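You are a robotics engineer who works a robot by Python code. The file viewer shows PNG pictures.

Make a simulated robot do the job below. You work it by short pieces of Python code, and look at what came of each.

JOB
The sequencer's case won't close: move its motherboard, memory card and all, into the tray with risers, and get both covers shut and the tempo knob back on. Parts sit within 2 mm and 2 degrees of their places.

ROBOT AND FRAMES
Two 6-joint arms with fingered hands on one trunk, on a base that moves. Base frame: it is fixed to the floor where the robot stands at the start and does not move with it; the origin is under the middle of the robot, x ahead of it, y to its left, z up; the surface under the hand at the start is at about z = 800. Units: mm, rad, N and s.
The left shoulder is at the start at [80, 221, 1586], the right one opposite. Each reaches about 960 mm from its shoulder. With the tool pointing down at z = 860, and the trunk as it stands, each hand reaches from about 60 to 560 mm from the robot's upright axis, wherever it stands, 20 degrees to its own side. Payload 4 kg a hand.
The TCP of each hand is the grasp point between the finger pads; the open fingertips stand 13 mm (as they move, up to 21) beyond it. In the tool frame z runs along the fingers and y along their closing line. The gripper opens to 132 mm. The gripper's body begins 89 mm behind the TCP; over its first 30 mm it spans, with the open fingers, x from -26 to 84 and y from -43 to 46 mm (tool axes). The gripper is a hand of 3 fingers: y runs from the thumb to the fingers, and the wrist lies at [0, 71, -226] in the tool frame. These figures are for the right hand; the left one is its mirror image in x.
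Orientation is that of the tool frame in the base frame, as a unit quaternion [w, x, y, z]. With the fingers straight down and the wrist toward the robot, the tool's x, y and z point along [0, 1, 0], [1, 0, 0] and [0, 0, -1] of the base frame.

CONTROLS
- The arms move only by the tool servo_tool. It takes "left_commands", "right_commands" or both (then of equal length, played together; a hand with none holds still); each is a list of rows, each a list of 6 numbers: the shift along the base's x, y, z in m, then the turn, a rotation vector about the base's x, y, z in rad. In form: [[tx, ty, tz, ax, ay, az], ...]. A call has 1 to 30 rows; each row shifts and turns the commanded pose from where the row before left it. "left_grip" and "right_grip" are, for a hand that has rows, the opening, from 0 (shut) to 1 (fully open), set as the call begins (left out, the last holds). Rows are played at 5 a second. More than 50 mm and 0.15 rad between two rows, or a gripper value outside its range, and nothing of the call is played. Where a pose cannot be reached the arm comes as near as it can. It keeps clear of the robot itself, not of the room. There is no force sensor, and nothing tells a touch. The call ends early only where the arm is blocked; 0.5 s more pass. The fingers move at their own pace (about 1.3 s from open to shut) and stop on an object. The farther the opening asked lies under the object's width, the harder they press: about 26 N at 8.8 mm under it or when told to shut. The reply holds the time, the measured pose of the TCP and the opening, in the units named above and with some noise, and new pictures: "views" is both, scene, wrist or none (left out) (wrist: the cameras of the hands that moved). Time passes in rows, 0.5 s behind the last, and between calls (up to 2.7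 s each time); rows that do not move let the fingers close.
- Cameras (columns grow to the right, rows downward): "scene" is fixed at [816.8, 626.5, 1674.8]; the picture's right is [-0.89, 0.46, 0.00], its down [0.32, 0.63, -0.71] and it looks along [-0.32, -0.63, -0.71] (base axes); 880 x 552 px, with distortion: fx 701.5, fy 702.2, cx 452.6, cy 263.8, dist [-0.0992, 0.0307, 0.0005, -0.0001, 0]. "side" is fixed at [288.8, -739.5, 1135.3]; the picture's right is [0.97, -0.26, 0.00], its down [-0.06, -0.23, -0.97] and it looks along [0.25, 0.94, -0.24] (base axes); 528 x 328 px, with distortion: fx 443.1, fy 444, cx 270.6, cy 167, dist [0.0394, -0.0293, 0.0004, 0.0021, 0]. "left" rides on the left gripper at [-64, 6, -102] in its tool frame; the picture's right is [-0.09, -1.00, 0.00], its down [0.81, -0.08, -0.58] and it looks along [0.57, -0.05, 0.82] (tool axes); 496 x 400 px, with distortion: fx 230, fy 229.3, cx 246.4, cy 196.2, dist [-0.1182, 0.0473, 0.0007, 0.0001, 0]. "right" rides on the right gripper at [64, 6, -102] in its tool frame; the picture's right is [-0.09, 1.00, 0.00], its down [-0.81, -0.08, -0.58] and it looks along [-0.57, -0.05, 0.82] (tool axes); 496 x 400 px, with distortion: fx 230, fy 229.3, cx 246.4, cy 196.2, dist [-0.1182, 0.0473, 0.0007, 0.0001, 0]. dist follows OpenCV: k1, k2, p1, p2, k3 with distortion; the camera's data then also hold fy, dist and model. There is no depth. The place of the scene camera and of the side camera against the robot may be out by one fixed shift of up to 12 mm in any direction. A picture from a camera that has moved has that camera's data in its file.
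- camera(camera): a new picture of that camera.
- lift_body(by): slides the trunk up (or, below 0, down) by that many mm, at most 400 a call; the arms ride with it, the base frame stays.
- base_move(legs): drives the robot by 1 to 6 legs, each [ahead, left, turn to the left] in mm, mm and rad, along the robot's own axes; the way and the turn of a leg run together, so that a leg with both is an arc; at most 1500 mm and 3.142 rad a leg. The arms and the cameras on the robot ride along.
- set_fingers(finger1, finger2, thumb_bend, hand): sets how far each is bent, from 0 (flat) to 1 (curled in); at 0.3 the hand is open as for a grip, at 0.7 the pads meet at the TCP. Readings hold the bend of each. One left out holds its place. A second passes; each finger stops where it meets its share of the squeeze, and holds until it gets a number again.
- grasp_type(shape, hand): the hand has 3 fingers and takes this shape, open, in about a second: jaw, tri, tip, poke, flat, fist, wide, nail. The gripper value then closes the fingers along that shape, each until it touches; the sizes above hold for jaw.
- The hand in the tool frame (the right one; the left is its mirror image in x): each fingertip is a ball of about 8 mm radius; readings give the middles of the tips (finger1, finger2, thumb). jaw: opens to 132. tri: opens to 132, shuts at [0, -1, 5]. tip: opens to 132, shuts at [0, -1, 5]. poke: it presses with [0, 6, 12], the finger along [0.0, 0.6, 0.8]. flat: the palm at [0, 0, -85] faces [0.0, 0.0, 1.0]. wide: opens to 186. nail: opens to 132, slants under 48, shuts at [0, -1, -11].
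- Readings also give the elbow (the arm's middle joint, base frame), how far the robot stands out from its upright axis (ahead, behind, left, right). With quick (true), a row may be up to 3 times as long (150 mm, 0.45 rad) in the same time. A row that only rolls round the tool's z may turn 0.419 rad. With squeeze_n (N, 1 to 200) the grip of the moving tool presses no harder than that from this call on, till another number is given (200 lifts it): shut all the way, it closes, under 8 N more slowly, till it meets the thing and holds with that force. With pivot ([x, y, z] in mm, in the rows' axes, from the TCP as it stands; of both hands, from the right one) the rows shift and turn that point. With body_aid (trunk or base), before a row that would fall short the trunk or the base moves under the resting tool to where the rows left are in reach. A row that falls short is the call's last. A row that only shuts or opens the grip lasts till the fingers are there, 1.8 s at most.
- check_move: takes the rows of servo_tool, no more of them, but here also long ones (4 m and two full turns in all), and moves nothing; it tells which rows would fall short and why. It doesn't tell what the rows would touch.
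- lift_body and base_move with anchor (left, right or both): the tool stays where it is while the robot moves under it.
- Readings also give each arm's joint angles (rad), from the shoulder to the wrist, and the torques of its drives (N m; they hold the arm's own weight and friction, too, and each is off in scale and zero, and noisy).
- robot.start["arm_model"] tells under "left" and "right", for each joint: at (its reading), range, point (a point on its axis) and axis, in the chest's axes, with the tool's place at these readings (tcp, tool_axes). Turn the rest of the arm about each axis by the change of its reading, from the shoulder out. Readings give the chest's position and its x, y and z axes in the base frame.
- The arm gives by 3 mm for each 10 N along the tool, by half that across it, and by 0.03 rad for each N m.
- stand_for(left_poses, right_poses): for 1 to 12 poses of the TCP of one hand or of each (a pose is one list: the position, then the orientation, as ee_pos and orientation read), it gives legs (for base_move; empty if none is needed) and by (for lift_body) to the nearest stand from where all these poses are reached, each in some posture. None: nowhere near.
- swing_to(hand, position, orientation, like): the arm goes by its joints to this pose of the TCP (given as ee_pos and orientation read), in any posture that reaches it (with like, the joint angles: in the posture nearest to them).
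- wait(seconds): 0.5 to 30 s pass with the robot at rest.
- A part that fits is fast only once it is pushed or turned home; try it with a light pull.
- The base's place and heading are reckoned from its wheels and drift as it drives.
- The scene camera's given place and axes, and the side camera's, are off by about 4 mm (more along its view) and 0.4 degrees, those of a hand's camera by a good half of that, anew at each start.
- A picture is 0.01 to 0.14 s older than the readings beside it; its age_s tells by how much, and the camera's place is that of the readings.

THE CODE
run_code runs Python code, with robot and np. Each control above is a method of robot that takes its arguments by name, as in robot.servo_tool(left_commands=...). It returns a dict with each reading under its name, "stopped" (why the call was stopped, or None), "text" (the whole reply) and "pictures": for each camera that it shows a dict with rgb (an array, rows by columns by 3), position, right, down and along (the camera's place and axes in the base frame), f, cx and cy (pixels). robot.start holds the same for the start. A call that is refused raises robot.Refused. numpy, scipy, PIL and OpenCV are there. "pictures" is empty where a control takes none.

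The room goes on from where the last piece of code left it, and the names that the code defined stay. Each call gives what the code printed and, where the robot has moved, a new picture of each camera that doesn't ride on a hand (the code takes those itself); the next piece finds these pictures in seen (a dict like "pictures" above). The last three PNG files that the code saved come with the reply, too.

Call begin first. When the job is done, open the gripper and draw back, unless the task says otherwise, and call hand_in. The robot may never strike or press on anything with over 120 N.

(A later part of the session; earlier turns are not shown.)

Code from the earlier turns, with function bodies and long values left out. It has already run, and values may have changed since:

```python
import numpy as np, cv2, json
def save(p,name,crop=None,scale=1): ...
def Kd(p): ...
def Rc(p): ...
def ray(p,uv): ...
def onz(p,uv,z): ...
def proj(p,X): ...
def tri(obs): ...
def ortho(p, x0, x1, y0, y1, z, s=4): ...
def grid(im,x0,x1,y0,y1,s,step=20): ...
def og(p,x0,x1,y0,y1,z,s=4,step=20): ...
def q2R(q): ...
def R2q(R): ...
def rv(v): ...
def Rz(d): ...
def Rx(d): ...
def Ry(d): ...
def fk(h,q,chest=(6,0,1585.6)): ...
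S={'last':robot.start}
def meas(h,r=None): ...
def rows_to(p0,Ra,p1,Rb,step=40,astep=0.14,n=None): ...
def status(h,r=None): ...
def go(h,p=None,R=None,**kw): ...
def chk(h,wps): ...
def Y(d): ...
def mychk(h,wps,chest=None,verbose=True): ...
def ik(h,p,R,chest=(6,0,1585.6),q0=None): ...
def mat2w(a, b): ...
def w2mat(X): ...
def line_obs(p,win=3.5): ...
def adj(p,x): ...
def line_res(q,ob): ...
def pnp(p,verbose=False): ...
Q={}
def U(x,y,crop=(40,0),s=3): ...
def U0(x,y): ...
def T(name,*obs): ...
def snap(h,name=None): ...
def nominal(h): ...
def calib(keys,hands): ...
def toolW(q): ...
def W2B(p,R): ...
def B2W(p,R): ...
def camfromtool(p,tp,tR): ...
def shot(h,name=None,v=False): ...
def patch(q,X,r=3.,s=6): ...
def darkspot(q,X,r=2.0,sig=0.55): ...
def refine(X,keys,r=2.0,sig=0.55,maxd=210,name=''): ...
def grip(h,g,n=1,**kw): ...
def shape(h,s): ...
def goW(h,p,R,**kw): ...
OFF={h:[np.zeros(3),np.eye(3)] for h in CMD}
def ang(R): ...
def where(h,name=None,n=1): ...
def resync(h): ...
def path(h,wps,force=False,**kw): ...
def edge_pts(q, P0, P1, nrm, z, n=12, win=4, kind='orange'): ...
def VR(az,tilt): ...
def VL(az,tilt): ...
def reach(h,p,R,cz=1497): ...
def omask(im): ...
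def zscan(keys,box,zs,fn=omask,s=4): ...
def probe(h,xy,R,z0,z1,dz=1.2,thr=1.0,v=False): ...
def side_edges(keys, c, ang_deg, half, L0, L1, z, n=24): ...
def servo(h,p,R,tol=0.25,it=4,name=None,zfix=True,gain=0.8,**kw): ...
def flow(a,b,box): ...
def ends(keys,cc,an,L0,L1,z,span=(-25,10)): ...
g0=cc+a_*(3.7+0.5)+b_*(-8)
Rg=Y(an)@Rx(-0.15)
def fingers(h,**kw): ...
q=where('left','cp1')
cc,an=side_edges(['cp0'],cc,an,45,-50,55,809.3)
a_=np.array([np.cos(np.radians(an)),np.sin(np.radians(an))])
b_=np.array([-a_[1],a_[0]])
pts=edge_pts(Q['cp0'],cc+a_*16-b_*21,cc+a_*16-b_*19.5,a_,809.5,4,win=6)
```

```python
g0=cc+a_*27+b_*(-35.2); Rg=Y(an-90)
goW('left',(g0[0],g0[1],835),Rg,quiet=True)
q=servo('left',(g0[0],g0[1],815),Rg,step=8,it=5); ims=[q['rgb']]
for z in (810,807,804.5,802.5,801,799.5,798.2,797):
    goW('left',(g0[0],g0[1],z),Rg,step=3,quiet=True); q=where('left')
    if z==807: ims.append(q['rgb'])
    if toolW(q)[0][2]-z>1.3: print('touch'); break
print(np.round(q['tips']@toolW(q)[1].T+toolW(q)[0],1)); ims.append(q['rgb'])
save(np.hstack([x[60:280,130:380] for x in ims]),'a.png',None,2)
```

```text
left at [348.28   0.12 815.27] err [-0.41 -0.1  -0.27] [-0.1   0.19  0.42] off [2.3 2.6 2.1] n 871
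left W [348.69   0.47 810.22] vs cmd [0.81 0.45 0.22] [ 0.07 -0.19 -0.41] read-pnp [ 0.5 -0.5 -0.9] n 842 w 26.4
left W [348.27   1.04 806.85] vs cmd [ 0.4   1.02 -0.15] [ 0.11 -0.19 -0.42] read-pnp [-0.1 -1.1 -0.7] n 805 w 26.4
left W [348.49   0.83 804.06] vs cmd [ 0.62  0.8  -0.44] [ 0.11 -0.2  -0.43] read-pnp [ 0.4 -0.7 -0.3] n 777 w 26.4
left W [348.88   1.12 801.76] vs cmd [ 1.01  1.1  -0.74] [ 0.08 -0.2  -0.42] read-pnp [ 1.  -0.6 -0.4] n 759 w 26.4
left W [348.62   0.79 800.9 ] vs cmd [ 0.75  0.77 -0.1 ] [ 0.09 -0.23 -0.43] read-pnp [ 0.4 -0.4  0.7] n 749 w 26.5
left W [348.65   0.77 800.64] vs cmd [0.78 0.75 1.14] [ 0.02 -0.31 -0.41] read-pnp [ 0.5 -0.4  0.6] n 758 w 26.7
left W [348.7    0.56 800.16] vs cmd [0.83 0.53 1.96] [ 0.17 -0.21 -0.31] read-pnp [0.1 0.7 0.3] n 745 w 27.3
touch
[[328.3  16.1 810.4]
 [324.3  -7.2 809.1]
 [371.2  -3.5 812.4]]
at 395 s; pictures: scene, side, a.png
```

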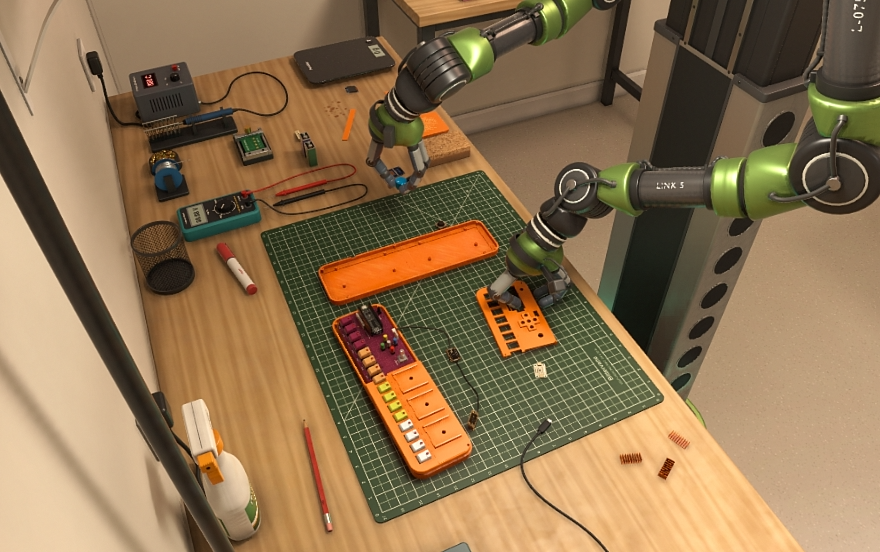

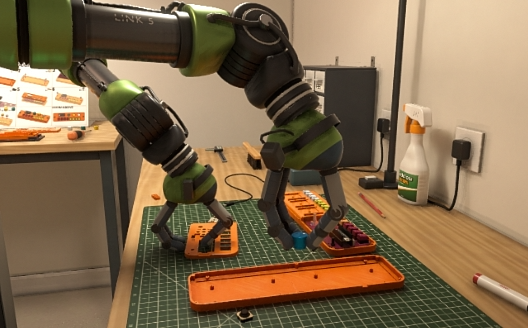

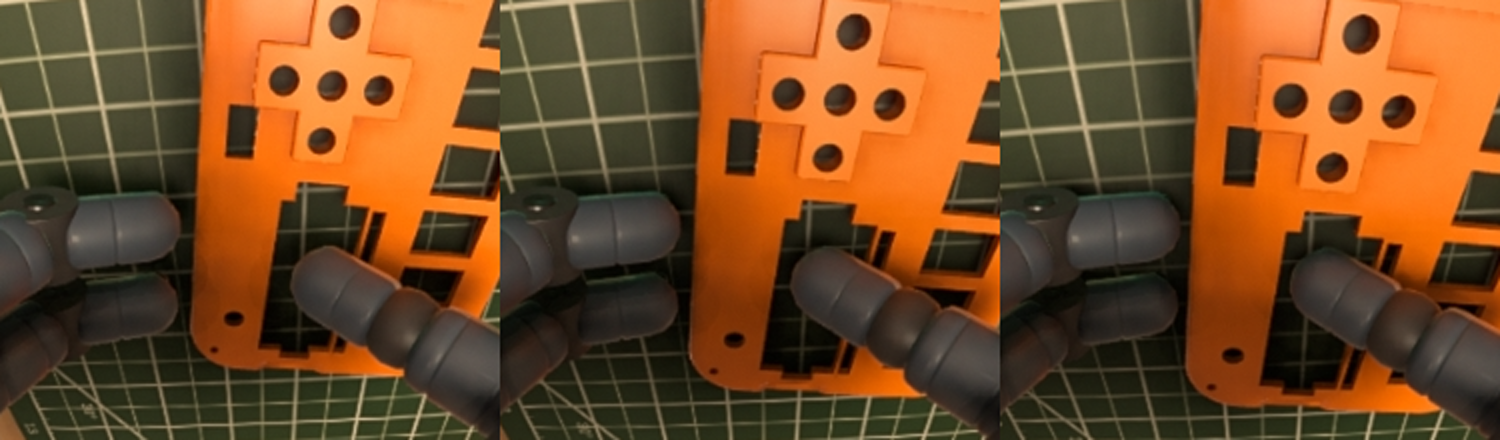

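```python
Rg=Y(an-90)@Rx(-1.8)
goW('left',(g0[0],g0[1],798.4),Rg,quiet=True); q=where('left'); print(np.round(q['tips']@toolW(q)[1].T+toolW(q)[0],1), ang(toolW(q)[1]@Y(an-90).T))
grip('left',0.0,4,squeeze_n=8); qa=where('left'); print(np.round(qa['tips']@toolW(qa)[1].T+toolW(qa)[0],1))
goW('left',(g0[0],g0[1],809),Rg,step=6,quiet=True); q1=where('left')
robot.wait(seconds=4); q2=where('left'); print(S['last']['left_fingertips'])
for b in [(270,60,345,150),(240,180,290,250)]: print(flow(qa,q1,b),flow(q1,q2,b))
save(np.hstack([x['rgb'][0:290,150:440] for x in (qa,q1,q2)]),'a.png',None,1.8)
```

```text
left W [349.28   0.37 800.98] vs cmd [1.41 0.35 2.58] [-0.08 -0.6  -0.24] read-pnp [ 0.6 -0.3  0.4] n 746 w 26.0
[[329.1  15.9 811.8]
 [325.1  -7.5 810.5]
 [371.7  -3.7 811.9]] [ 0.24  1.17 -0.24]
left g 0.00 w 19.1 [[-12.4, 16.2, -11.4], [12.2, 16.2, -11.2], [0.0, -17.7, -13.1]] [0.71, 0.71, 0.48] None
left W [349.36  -0.59 799.8 ] vs cmd [ 1.49 -0.61  1.4 ] [-0.02 -0.22 -0.25] read-pnp [ 1.5 -1.2 -0.3] n 715 w 19.1
[[335.9  14.4 811.6]
 [331.6  -9.8 811.4]
 [367.1  -3.8 812.4]]
left W [347.93   1.66 808.98] vs cmd [ 0.05  1.64 -0.02] [ 0.12 -0.05 -0.28] read-pnp [ 0.7 -0.1 -0. ] n 817 w 0.1
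left W [348.07   1.46 809.04] vs cmd [0.19 1.44 0.04] [ 0.12 -0.07 -0.28] read-pnp [ 0.7 -0.1 -0.1] n 815 w 0.1
[[-12.1, 2.8, -11.6], [12.5, 3.5, -11.1], [-0.6, -5.2, -12.9]]
[-1.73 -4.2 ] [-0.4  -0.54]
[ 2.98 -6.44] [0.1  0.03]
at 405 s; pictures: scene, side, a.png
```

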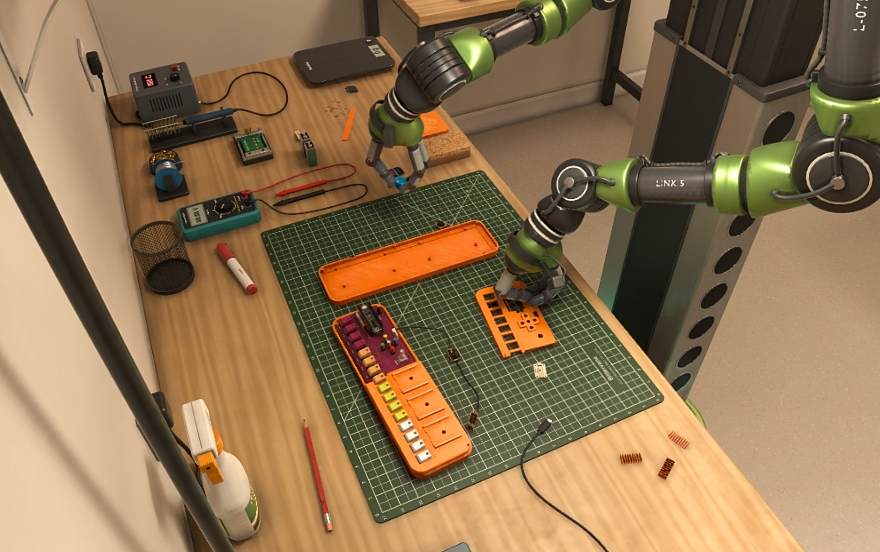

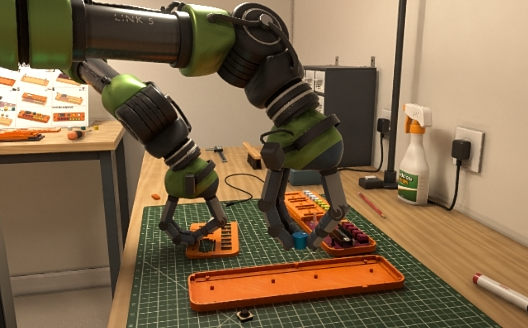

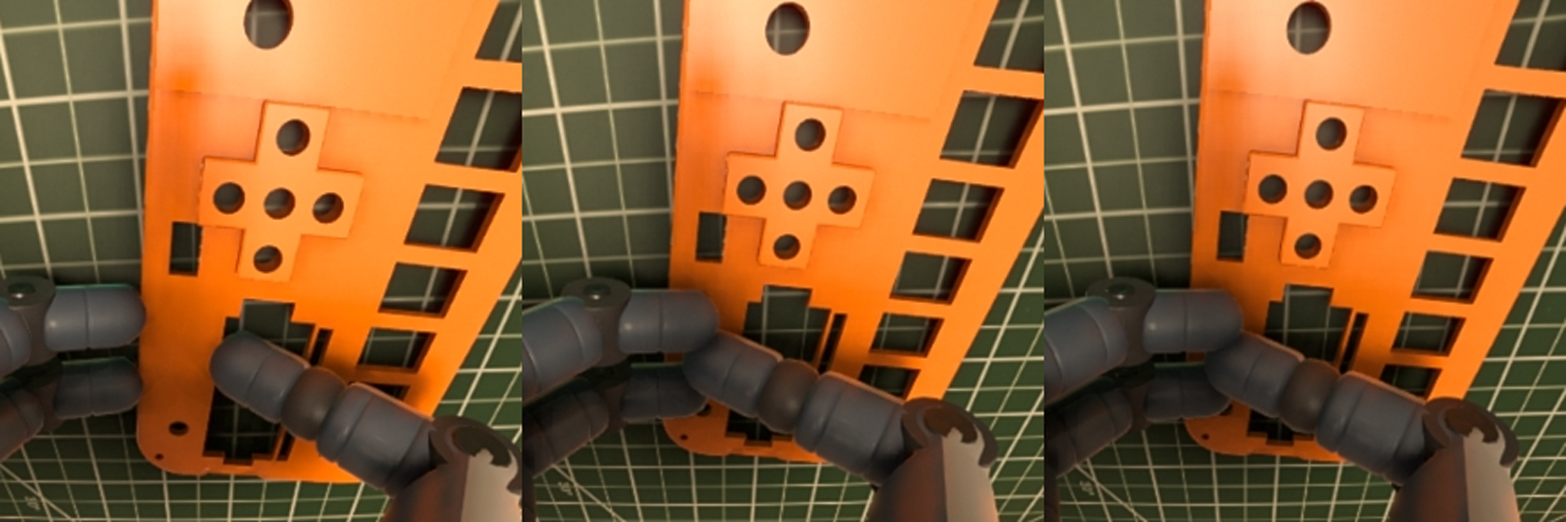

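```python
goW('left',(g0[0],g0[1],840),Y(an-90),step=10,quiet=True)
grip('left',0.7,4,squeeze_n=12)
goW('left',(385,15,850),Y(an-90),quiet=True); q=where('left','cq0')
cc,an=side_edges(['cq0'],cc,an,45,-50,55,809.3)
a_=np.array([np.cos(np.radians(an)),np.sin(np.radians(an))]); b_=np.array([-a_[1],a_[0]])
def orthoL(q,c,an,a0,a1,b0,b1,z,s=8,step=5):
    # local view: right = +a, up = +b
    a=np.array([np.cos(np.radians(an)),np.sin(np.radians(an))]); b=np.array([-a[1],a[0]])
    A,B=np.meshgrid(a0+(np.arange(int((a1-a0)*s))+.5)/s,b1-(np.arange(int((b1-b0)*s))+.5)/s)
    X=np.concatenate([np.array(c[:2])+A[...,None]*a+B[...,None]*b,np.full(A.shape+(1,),z)],-1)
    cc_=(X.reshape(-1,3)-q['position'])@Rc(q).T; K,d=Kd(q)
    x=cc_[:,0]/cc_[:,2];y=cc_[:,1]/cc_[:,2];r2=x*x+y*y; f=1+d[0]*r2+d[1]*r2*r2
    u=K[0,0]*(x*f+2*d[2]*x*y+d[3]*(r2+2*x*x))+K[0,2]; v=K[1,1]*(y*f+d[2]*(r2+2*y*y)+2*d[3]*x*y)+K[1,2]; u[(cc_[:,2]<=0)|(r2>4)]=-10
    im=cv2.remap(q['rgb'],u.reshape(A.shape).astype('f4'),v.reshape(A.shape).astype('f4'),cv2.INTER_CUBIC)
    if step:
        for t in np.arange(np.ceil(a0/step)*step,a1,step):
            p=int((t-a0)*s); cv2.line(im,(p,0),(p,8),(255,255,255),1); cv2.putText(im,'%d'%t,(p-10,20),0,0.35,(0,255,255),1)
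        for t in np.arange(np.ceil(b0/step)*step,b1,step):
            p=int((b1-t)*s); cv2.line(im,(0,p),(8,p),(255,255,255),1); cv2.putText(im,'%d'%t,(10,p+4),0,0.35,(0,255,255),1)
    return im
save(orthoL(q,cc,an,-45,15,-48,18,812.7,14),'a.png')
```

```text
left g 0.70 w 91.4 [[-11.4, 53.8, 4.5], [12.0, 53.9, 4.8], [-0.8, -54.9, 4.1]] [0.42, 0.42, 0.42] None
left W [384.12  16.14 850.46] vs cmd [-0.88  1.14  0.46] [ 0.09  0.3  -0.27] read-pnp [1.  0.5 0.3] n 1101 w 91.4
 side 1 24 off 46.75 ang -99.83
 side -1 24 off -44.23 ang -99.59
centre [388.47  20.27] ang -99.71
at 411 s; pictures: scene, side, a.png
```

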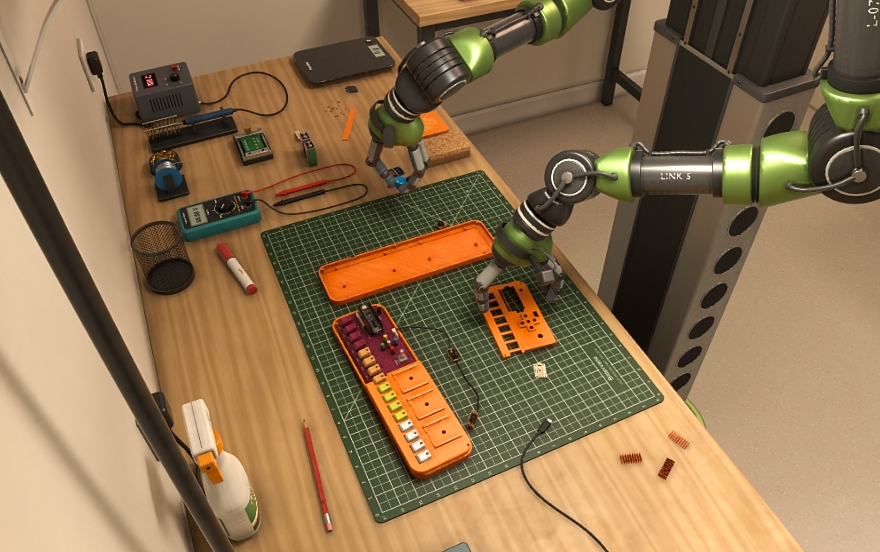

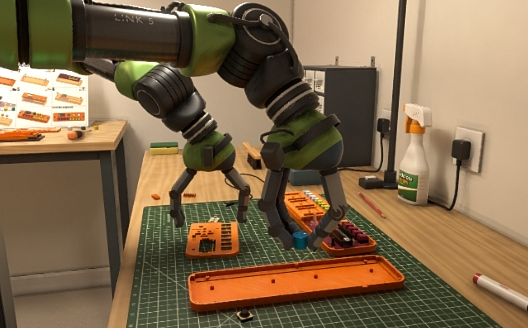

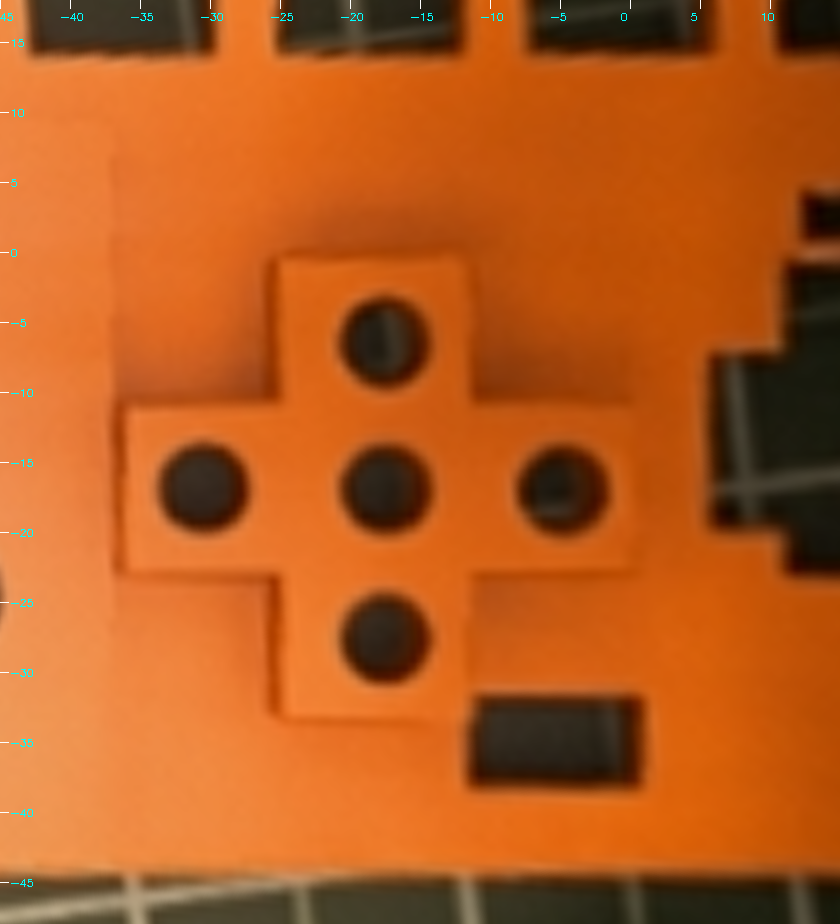

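```python
g0=cc+a_*(-18.2)+b_*(-11.3); Rg=Y(an-90)@Rx(-0.8)
grip('left',0.19,5)
q=servo('left',(g0[0],g0[1],816),Rg,step=8,it=6); ims=[q['rgb']]
for z in (813,811,809.5,808.2,807,805.8):
    goW('left',(g0[0],g0[1],z),Rg,step=3,quiet=True); q=where('left')
    if toolW(q)[0][2]-z>1.0: print('touch'); break
print(np.round(q['tips']@toolW(q)[1].T+toolW(q)[0],1)); ims.append(q['rgb'])
save(np.hstack([x[80:280,130:380] for x in ims]),'a.png',None,3)
```

```text
left g 0.19 w 24.5 [[-11.9, 20.1, -11.0], [12.5, 20.0, -10.5], [0.1, -21.8, -11.9]] [0.68, 0.68, 0.48] None
left at [380.35  40.13 815.95] err [ 0.05 -0.01  0.05] [ 0.26 -0.37 -0.  ] off [2.1 1.8 2.1] n 878
left W [380.02  40.52 813.72] vs cmd [-0.38  0.4   0.72] [-0.28  0.35 -0.01] read-pnp [ 1.  -0.1  0.7] n 842 w 24.5
left W [380.45  40.52 811.52] vs cmd [0.05 0.4  0.52] [-0.27  0.35 -0.  ] read-pnp [-0.7 -0.4  0.1] n 837 w 24.5
left W [379.96  40.16 810.11] vs cmd [-0.44  0.04  0.61] [-0.31  0.38 -0.02] read-pnp [ 0.2 -0.1  0.5] n 816 w 25.1
left W [379.61  40.15 810.19] vs cmd [-0.79  0.03  1.99] [-0.35  0.41 -0.06] read-pnp [ 0.2 -0.2  0.5] n 826 w 24.9
touch
[[361.5  55.6 821.8]
 [357.8  31.4 821.7]
 [401.3  36.4 821.7]]
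at 424 s; pictures: scene, side, a.png
```

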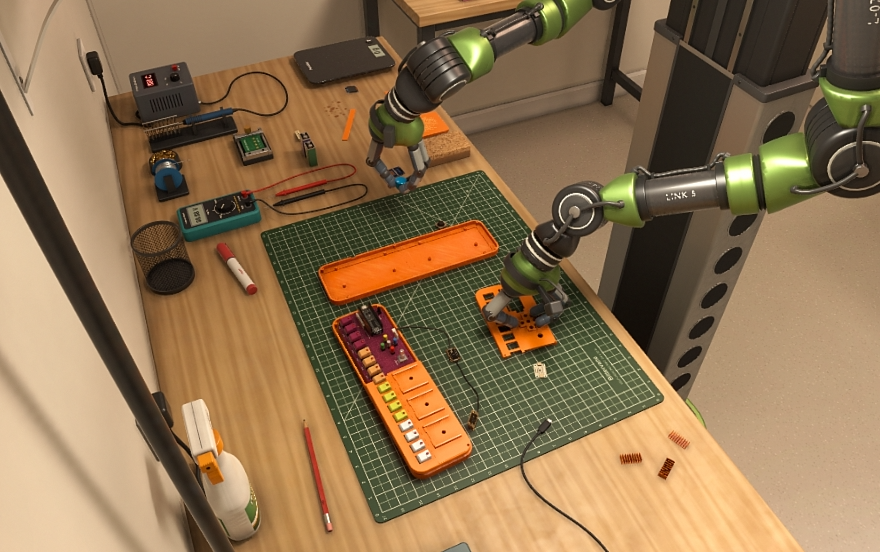

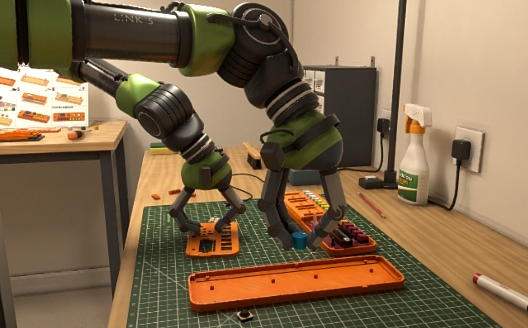

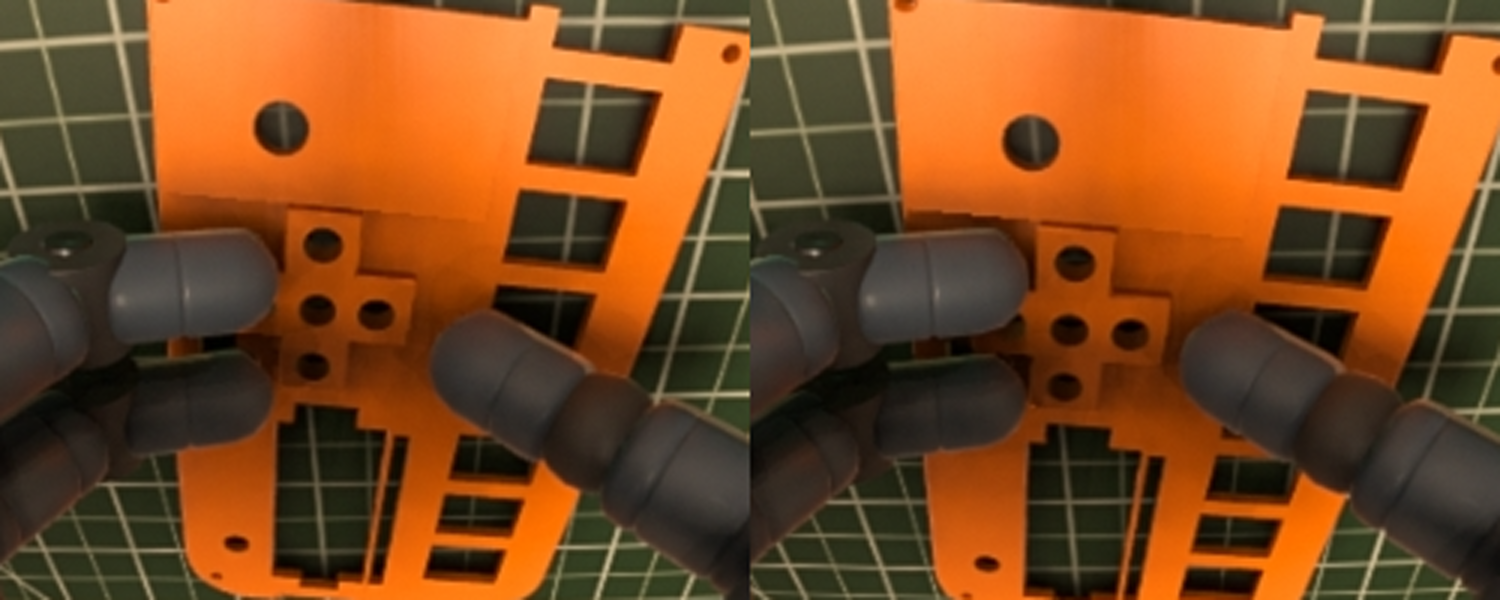

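```python
goW('left',(g0[0],g0[1],840),Y(an-90),step=10,quiet=True); grip('left',0.8,4)
goW('left',(385,-45,840),Y(an-90),quiet=True); q=where('left','cq1')
goW('left',(395,55,840),Y(an-90),quiet=True); q=where('left','cq2')
def holecen(q,X,r=5.5):
    s=8; im=patch(q,X,r,s); m=1-omask(im.astype('u1')); m=(m>0.5).astype('u1')
    n,lab,st,ce=cv2.connectedComponentsWithStats(m); 
    if n<2: return None
    k=1+np.argmin(np.linalg.norm(ce[1:]-r*s,axis=1)+1e3*(st[1:,4]<200))
    return np.array([X[0]+r-(ce[k][1]+.5)/s,X[1]+r-(ce[k][0]+.5)/s,X[2]]),st[k,4]/s/s
def L2W(c,an,a,b,z):
    ca,sa=np.cos(np.radians(an)),np.sin(np.radians(an)); return np.array([c[0]+a*ca-b*sa,c[1]+a*sa+b*ca,z])
# far (camera-averted) rim of a hole is the top edge only on the near side: use edges facing the camera in both views
for nm,a0,b0,z in [('cross end',-36.2,-17,812.5),('seam',-68.4,-10,810)]: pass
save(np.vstack([orthoL(Q[k],cc,an,-72,30,-48,18,809.7,10) for k in ['cq1','cq2']]),'a.png')
for k in ['cq1','cq2']: print(k,np.round(((Q[k]['position'][:2]-cc)@a_,(Q[k]['position'][:2]-cc)@b_,Q[k]['position'][2]),1))
```

```text
left g 0.80 w 105.3 [[-11.9, 61.1, 5.0], [12.3, 61.3, 5.4], [-0.4, -60.9, 3.4]] [0.38, 0.38, 0.38] None
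left W [384.51 -44.02 839.39] vs cmd [-0.49  0.98 -0.61] [-0.28  0.15 -0.05] read-pnp [ 0.2 -0.8  1. ] n 1230 w 105.3
left W [395.14  56.93 840.23] vs cmd [0.14 1.93 0.23] [-0.3   0.13 -0.07] read-pnp [ 0.6 -0.9  0. ] n 1206 w 105.3
cq1 [ -0.8   1.4 940.6]
cq2 [-102.2   -5.2  941.5]
at 430 s; pictures: scene, side, a.png
```

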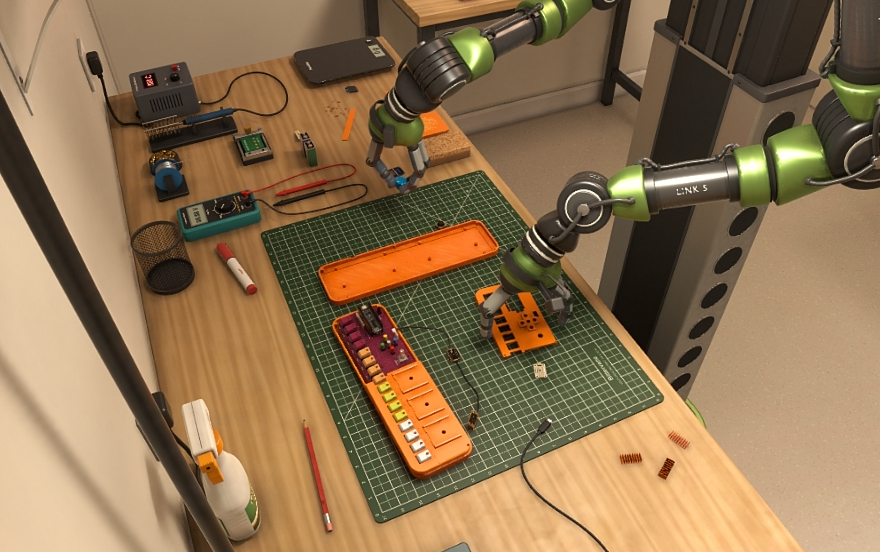

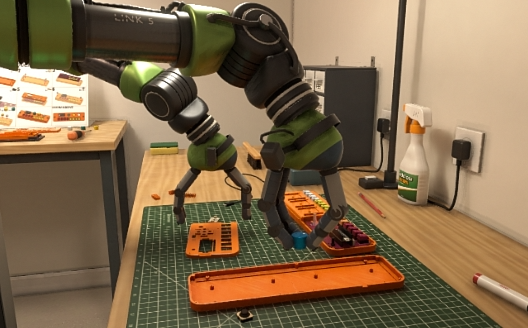

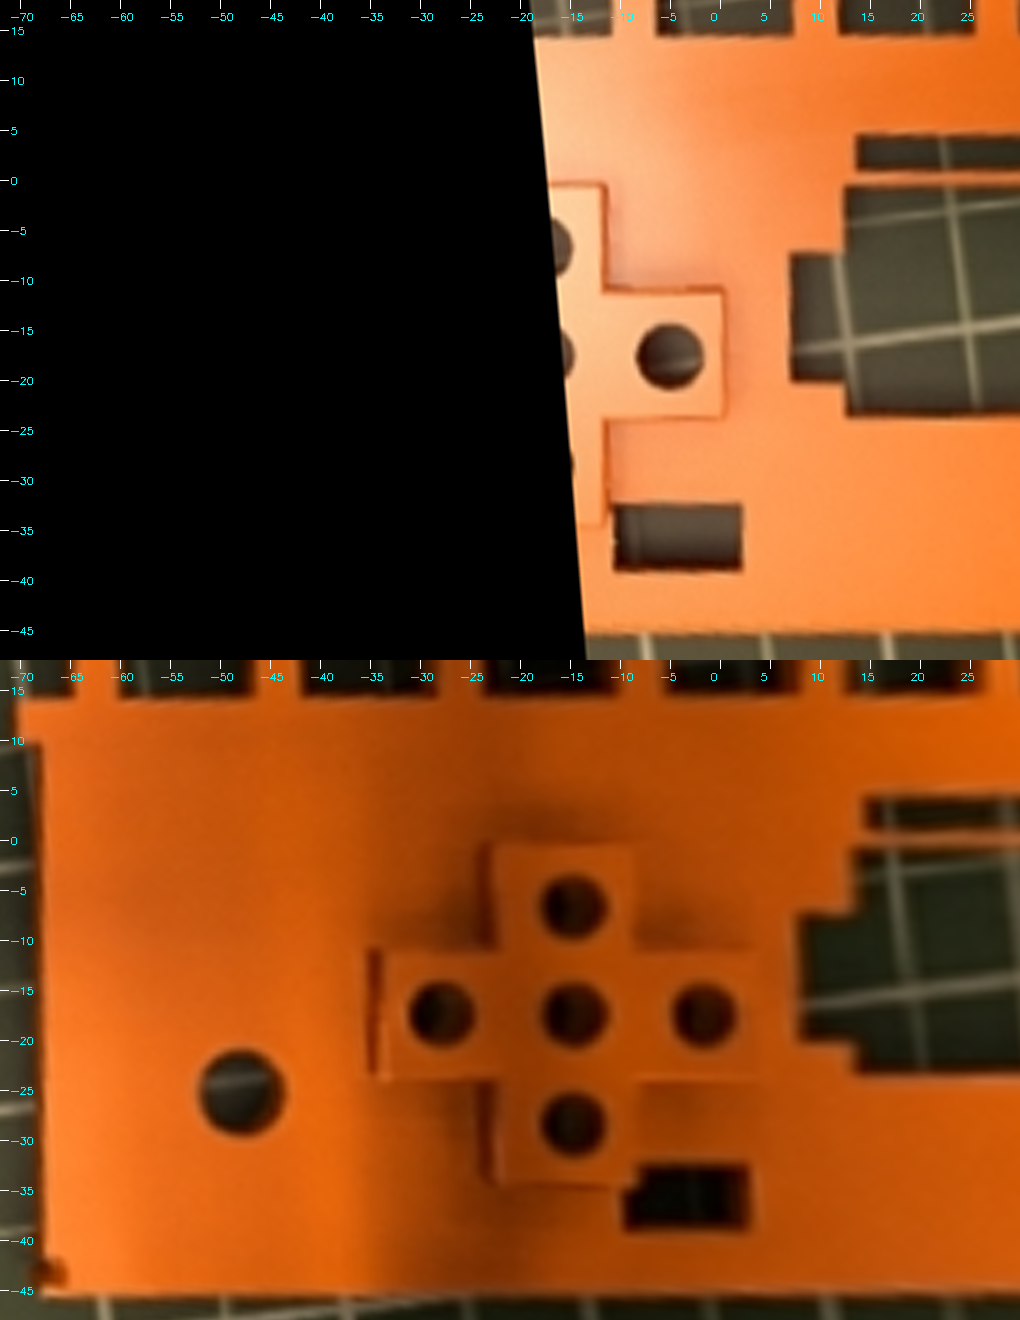

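```python
g0=cc+a_*(-17.8)+b_*(-11.8); Rg=Y(an-90)@Rx(-0.8)
goW('left',(g0[0],g0[1],835),Rg,quiet=True); grip('left',0.19,6)
q=servo('left',(g0[0],g0[1],816),Rg,step=8,it=6)
for z in (812,810,808.5,807.2,806):
    goW('left',(g0[0],g0[1],z),Rg,step=3,quiet=True); q=where('left')
    if toolW(q)[0][2]-z>1.0: print('touch'); break
grip('left',0.0,5,squeeze_n=6); qa=where('left'); print(np.round(qa['tips']@toolW(qa)[1].T+toolW(qa)[0],1))
goW('left',(g0[0],g0[1],818),Rg,step=6,quiet=True); q1=where('left')
robot.wait(seconds=4); q2=where('left'); print(S['last']['left_fingertips'])
for b in [(200,105,245,145),(300,100,360,160),(205,230,280,275)]: print(flow(qa,q1,b),flow(q1,q2,b))
save(np.hstack([x['rgb'][50:300,150:400] for x in (qa,q1,q2)]),'a.png',None,2)
```

```text
left g 0.19 w 24.4 [[-12.3, 19.7, -11.2], [11.5, 19.8, -11.0], [-0.1, -20.4, -10.9]] [0.68, 0.68, 0.48] None
left at [380.25  39.54 815.54] err [-0.41  0.27  0.46] [-0.27  0.3   0.06] off [2.1 1.3 2.6] n 887
left W [380.    39.23 812.78] vs cmd [ 0.16 -0.58  0.78] [ 0.27 -0.3  -0.08] read-pnp [ 0.8 -0.3 -0. ] n 848 w 24.4
left W [379.4   39.82 810.87] vs cmd [-0.44  0.01  0.87] [ 0.3  -0.27 -0.08] read-pnp [-0.  -0.4  0.6] n 844 w 25.0
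left W [379.91  39.68 810.14] vs cmd [ 0.07 -0.13  1.64] [ 0.34 -0.25 -0.09] read-pnp [ 0.7 -0.4 -0.2] n 849 w 25.2
touch
left g 0.00 w 14.4 [[-11.7, 15.2, -10.1], [11.4, 15.4, -9.3], [0.3, -14.9, -13.0]] [0.71, 0.71, 0.52] None
left W [380.23  39.37 809.97] vs cmd [ 0.39 -0.44  1.47] [ 0.25 -0.39 -0.09] read-pnp [ 0.7 -0.4 -0.2] n 818 w 14.4
[[367.3  53.4 820.3]
 [363.2  30.7 819.3]
 [394.9  36.5 822.8]]
left W [379.63  40.4  818.1 ] vs cmd [-0.21  0.59  0.1 ] [ 0.28 -0.3  -0.07] read-pnp [ 1.2 -0.6  0.9] n 838 w 14.3
left W [379.51  40.44 817.99] vs cmd [-0.33  0.63 -0.01] [ 0.28 -0.3  -0.08] read-pnp [ 1.3 -0.7  0.9] n 849 w 14.3
[[-11.7, 15.2, -10.1], [11.4, 15.4, -9.3], [-0.2, -14.0, -11.7]]
[ 0.78 -0.48] [ 0.02 -0.01]
[-1.17 -0.72] [0.02 0.05]
[ 0.11 -0.44] [0.   0.03]
at 450 s; pictures: scene, side, a.png
```

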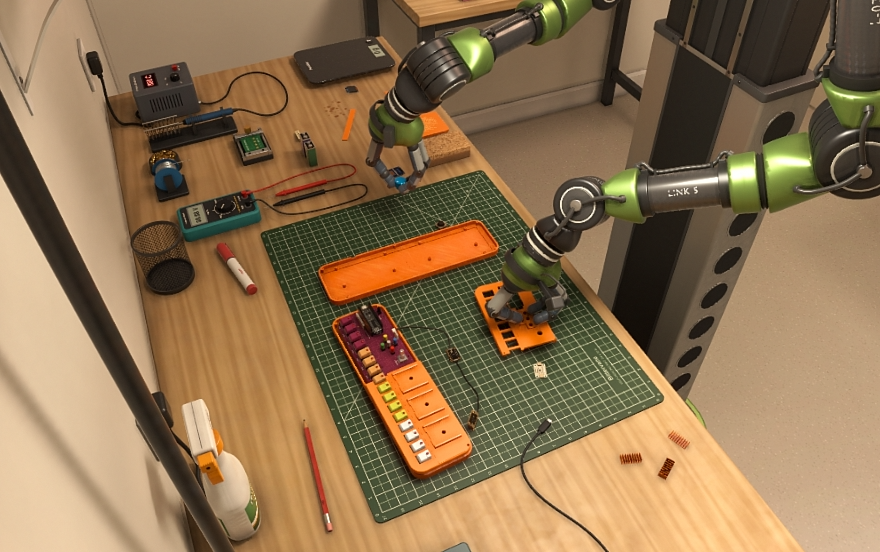

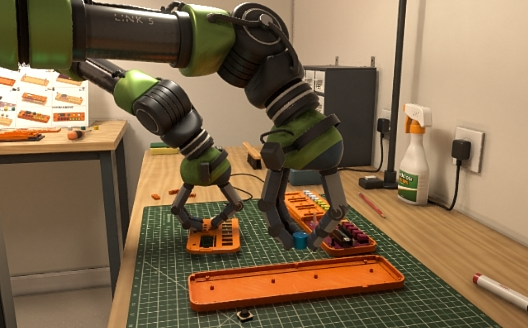

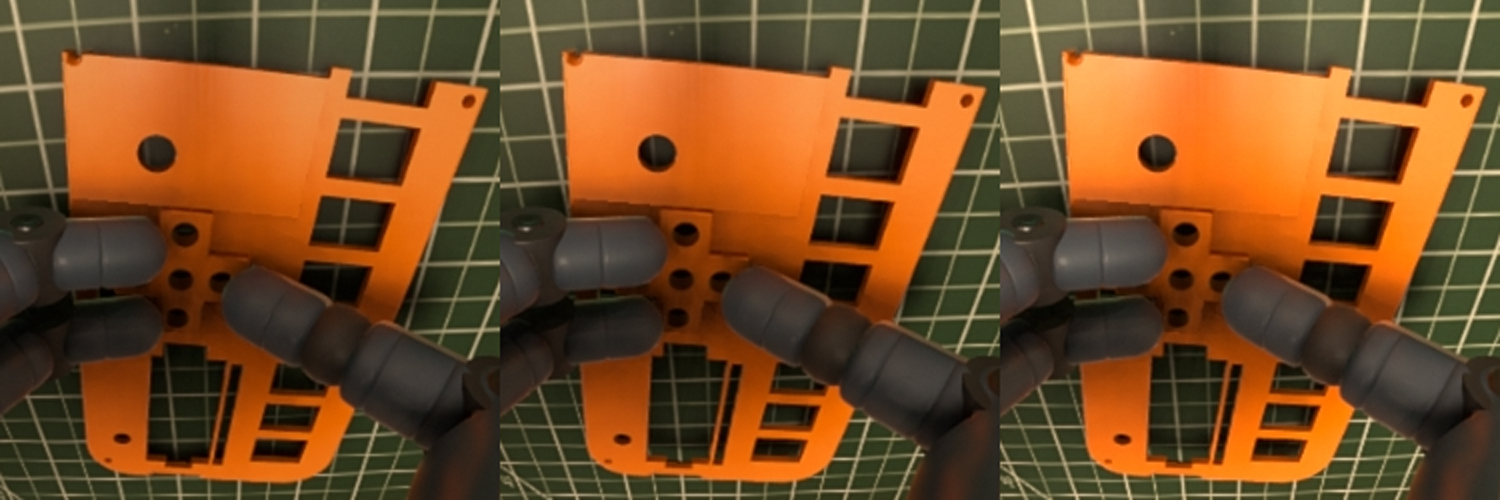

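```python
g1=np.array([378.,12]); Rg1=Y(-182)@Rx(-0.8)
goW('left',(g1[0],g1[1],820),Rg1,step=8,astep=0.04); q2=where('left')
for b in [(200,105,245,145),(300,100,360,160),(205,230,280,275)]: print(flow(q1,q2,b))
for z in (814,811.5,810,808.7):
    goW('left',(g1[0],g1[1],z),Rg1,step=3,quiet=True); q=where('left')
    if toolW(q)[0][2]-z>1.0: print('touch'); break
goW('left',(g1[0],g1[1],toolW(q)[0][2]+0.3),Rg1,quiet=True)
grip('left',0.19,4); goW('left',(g1[0],g1[1],850),Rg1,step=8,quiet=True)
r=robot.servo_tool(left_commands=[[0.]*6],squeeze_n=10)
shape('left','jaw'); grip('left',1.0,3)
q=where('left','cr0'); save(q,'a.png',None,2)
OFF['left']=[np.zeros(3),np.eye(3)]
path('left',[((480,30,890),Y(-175))])
r=robot.lift_body(by=-60,anchor='both'); S['last']=r
for p in [(609,125,827),(609,110,827),(609,90,827),(609,125,870)]: print(p,reach('left',p,Y(-178.85),r['chest position'][2])[:2])
goW('left',(600,-60,865),Y(-178)); q=shot('left','b0')
goW('left',(600,0,865),Y(-178)); q=shot('left','b1')
save(Q['b0'],'b.png',(120,0,400,220),4.5); save(Q['b1'],'c.png',(120,20,400,240),4.5)
```

```text
left t 450.9 pos [378.8   9.9 821.5] err [-0.8 -2.1 -2.1] rerr [-0.05 -0.18  0.19] w 14.3 stop None
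left W [378.55  11.53 820.17] vs cmd [ 0.55 -0.47  0.17] [ 0.33 -0.22  0.27] read-pnp [ 0.8 -0.3  0.7] n 787 w 14.3
[-0.09  0.14]
[-0.54 -0.14]
[ 0.02 -0.05]
left W [378.72  12.01 814.11] vs cmd [0.72 0.01 0.11] [ 0.31 -0.2   0.25] read-pnp [ 0.3  0.3 -0.1] n 778 w 14.3
left W [378.35  12.44 811.65] vs cmd [0.35 0.44 0.15] [ 0.32 -0.21  0.24] read-pnp [ 1.2 -1.1 -0.4] n 755 w 14.3
left W [378.24  11.8  810.33] vs cmd [ 0.24 -0.2   0.33] [ 0.33 -0.26  0.22] read-pnp [ 1.4 -0.5 -1.4] n 747 w 14.3
left W [378.16  11.85 810.07] vs cmd [ 0.16 -0.15  1.37] [ 0.31 -0.33  0.22] read-pnp [ 1.4 -0.5 -1.4] n 755 w 14.4
touch
left g 0.19 w 25.5 [[-11.7, 20.6, -11.9], [11.6, 21.1, -10.0], [-0.3, -20.8, -13.1]] [0.68, 0.67, 0.48] None
left jaw 128.3 [[-12.2, 70.2, 5.8], [12.2, 70.4, 6.4], [0.0, -72.4, 3.9]] [0.33, 0.33, 0.31]
left g 1.00 w 130.9 [[-12.4, 73.2, 4.7], [12.0, 73.3, 5.4], [-0.4, -74.5, 4.1]] [0.3, 0.3, 0.3] None
left W [377.4   10.63 850.34] vs cmd [-0.6  -1.37  0.34] [ 0.3  -0.23  0.25] read-pnp [ 0.8 -0.9  0.4] n 1266 w 130.9
left t 461.7 pos [478.7  27.  886.3] err [-1.3 -3.  -3.7] rerr [-0.08  0.08  0.27] w 130.9 stop None
(609, 125, 827) (np.float64(2.7026103780665974e-13), np.float64(0.07549733087726729))
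(609, 110, 827) (np.float64(2.6809446606639883e-13), np.float64(0.13316846846933084))
(609, 90, 827) (np.float64(2.1463113147550402e-13), np.float64(0.20781114503554132))
(609, 125, 870) (np.float64(1.8644072474061615e-13), np.float64(0.05255667113808293))
left t 464.9 pos [595.7 -62.4 862.9] err [-4.2 -2.6 -3.1] rerr [-0.06 -0.24  0.21] w 130.9 stop None
left t 466.1 pos [595.5  -1.2 864.2] err [-4.  -1.4 -1.8] rerr [-0.23 -0.24  0.21] w 130.9 stop None
at 466 s; pictures: scene, side, a.png, b.png, c.png
```

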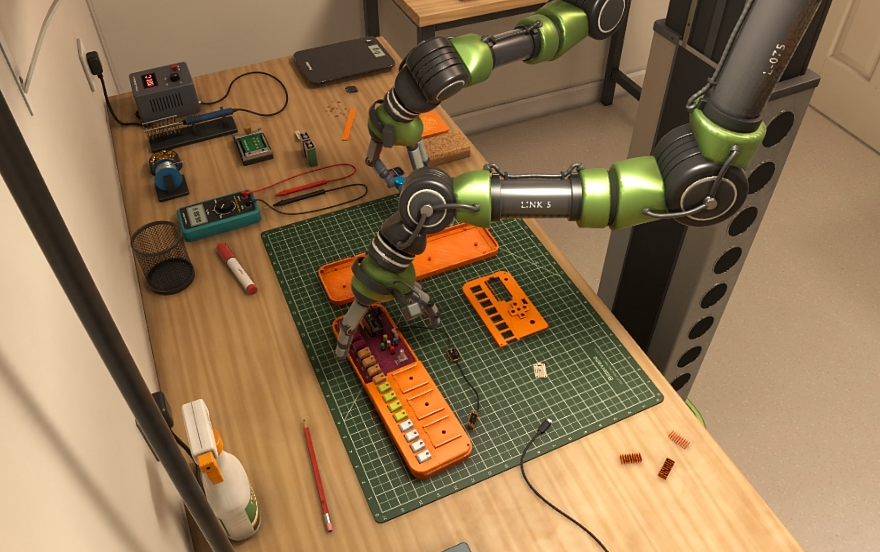

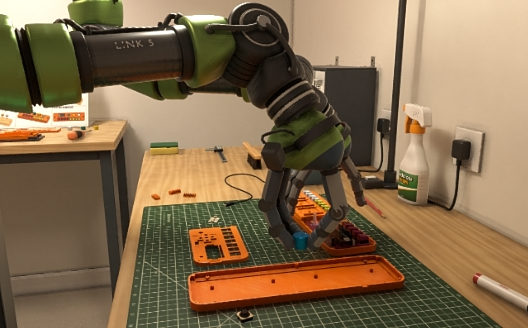

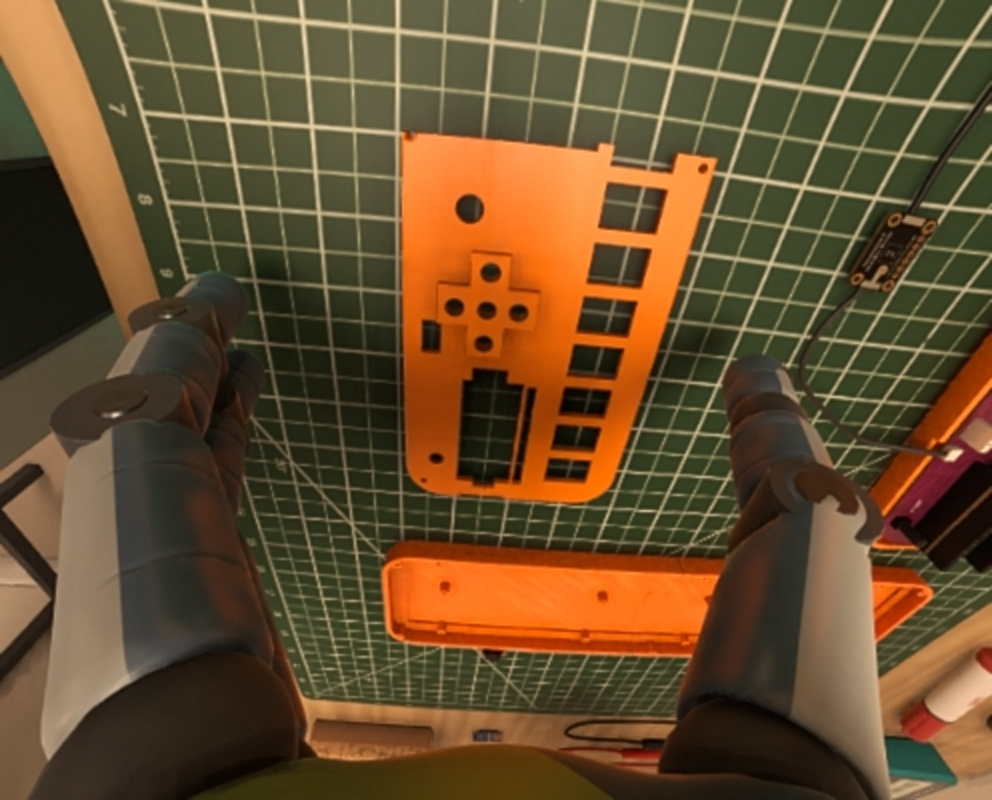

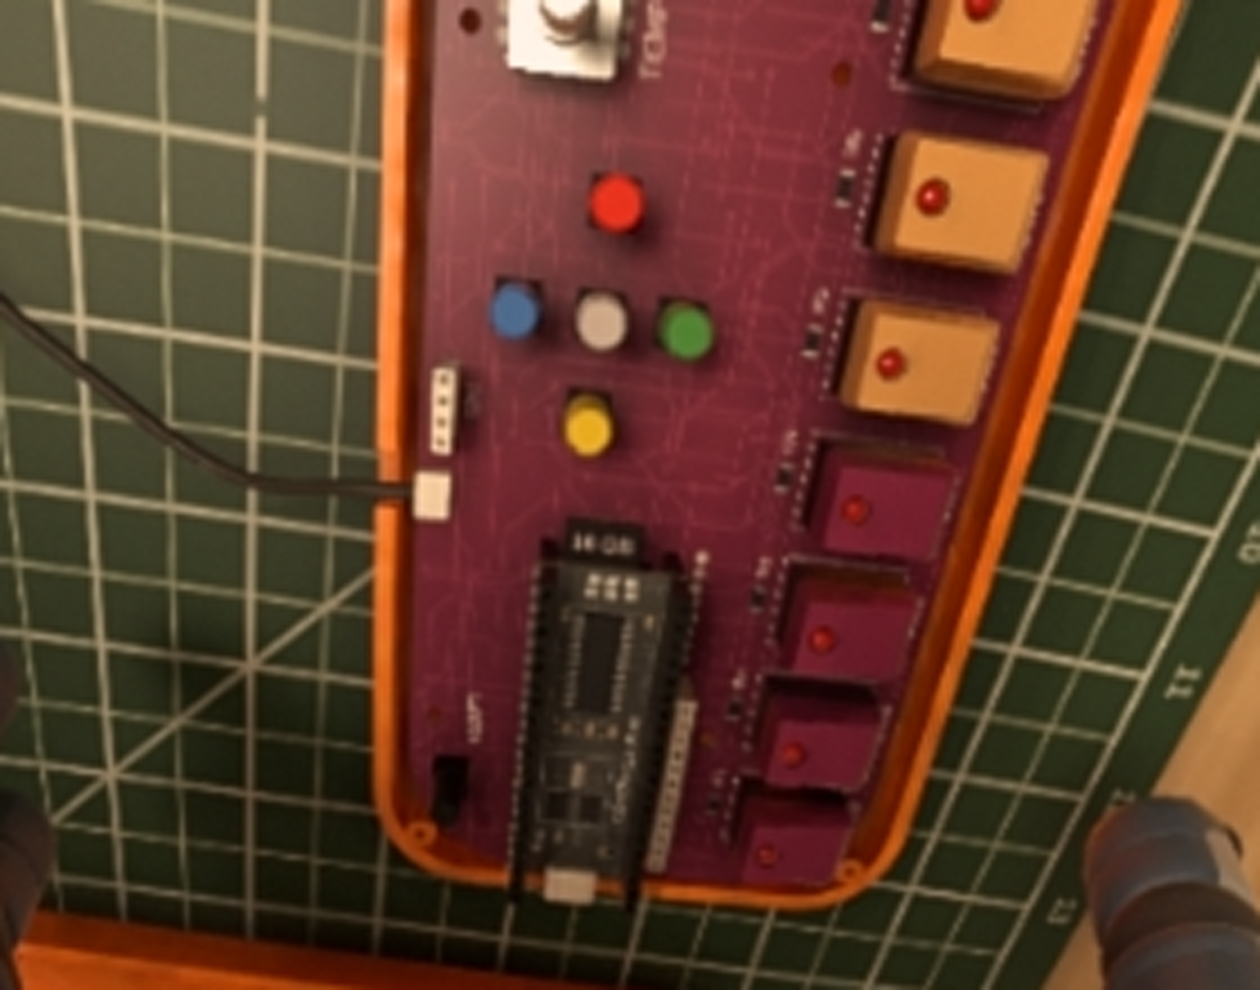

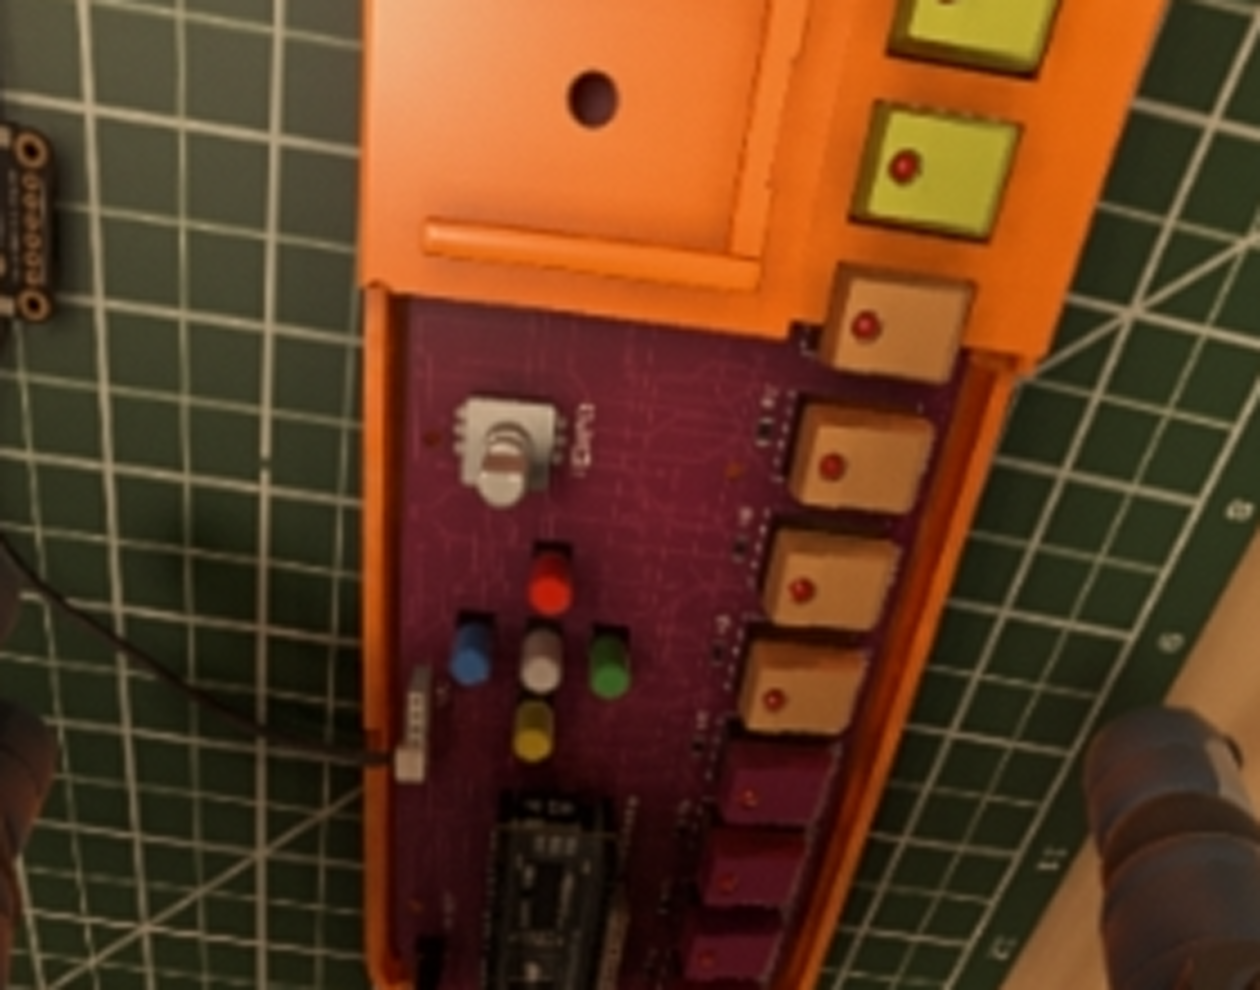

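```python
goW('left',(600,70,865),Y(-178)); q=shot('left','b2')
cc,an=side_edges(['b2','b1'],(608.3,106),-88.85,45,-70,55,823.3)
RC=Y(an-90)@Rx(-0.5)
grip('left',0.79,2)
q=servo('left',(cc[0]-0.3,cc[1],845),RC,name='b3',it=5)
save(q,'a.png',None,2.5)
```

```text
left t 467.3 pos [597.3  67.3 862.1] err [-1.7 -2.9 -3.8] rerr [-0.39 -0.25  0.3 ] w 130.9 stop None
 side 1 27 off 45.12 ang -88.90
 side -1 23 off -45.44 ang -88.74
centre [608.14 106.  ] ang -88.82
left g 0.79 w 105.3 [[-12.2, 58.9, 4.6], [11.7, 59.5, 5.7], [0.1, -61.3, 5.0]] [0.39, 0.39, 0.38] None
left at [607.5  106.19 845.02] err [ 0.34 -0.2  -0.02] [-0.11 -0.35 -0.04] off [2.9 1.9 2.7] n 602
at 474 s; pictures: scene, side, a.png
```

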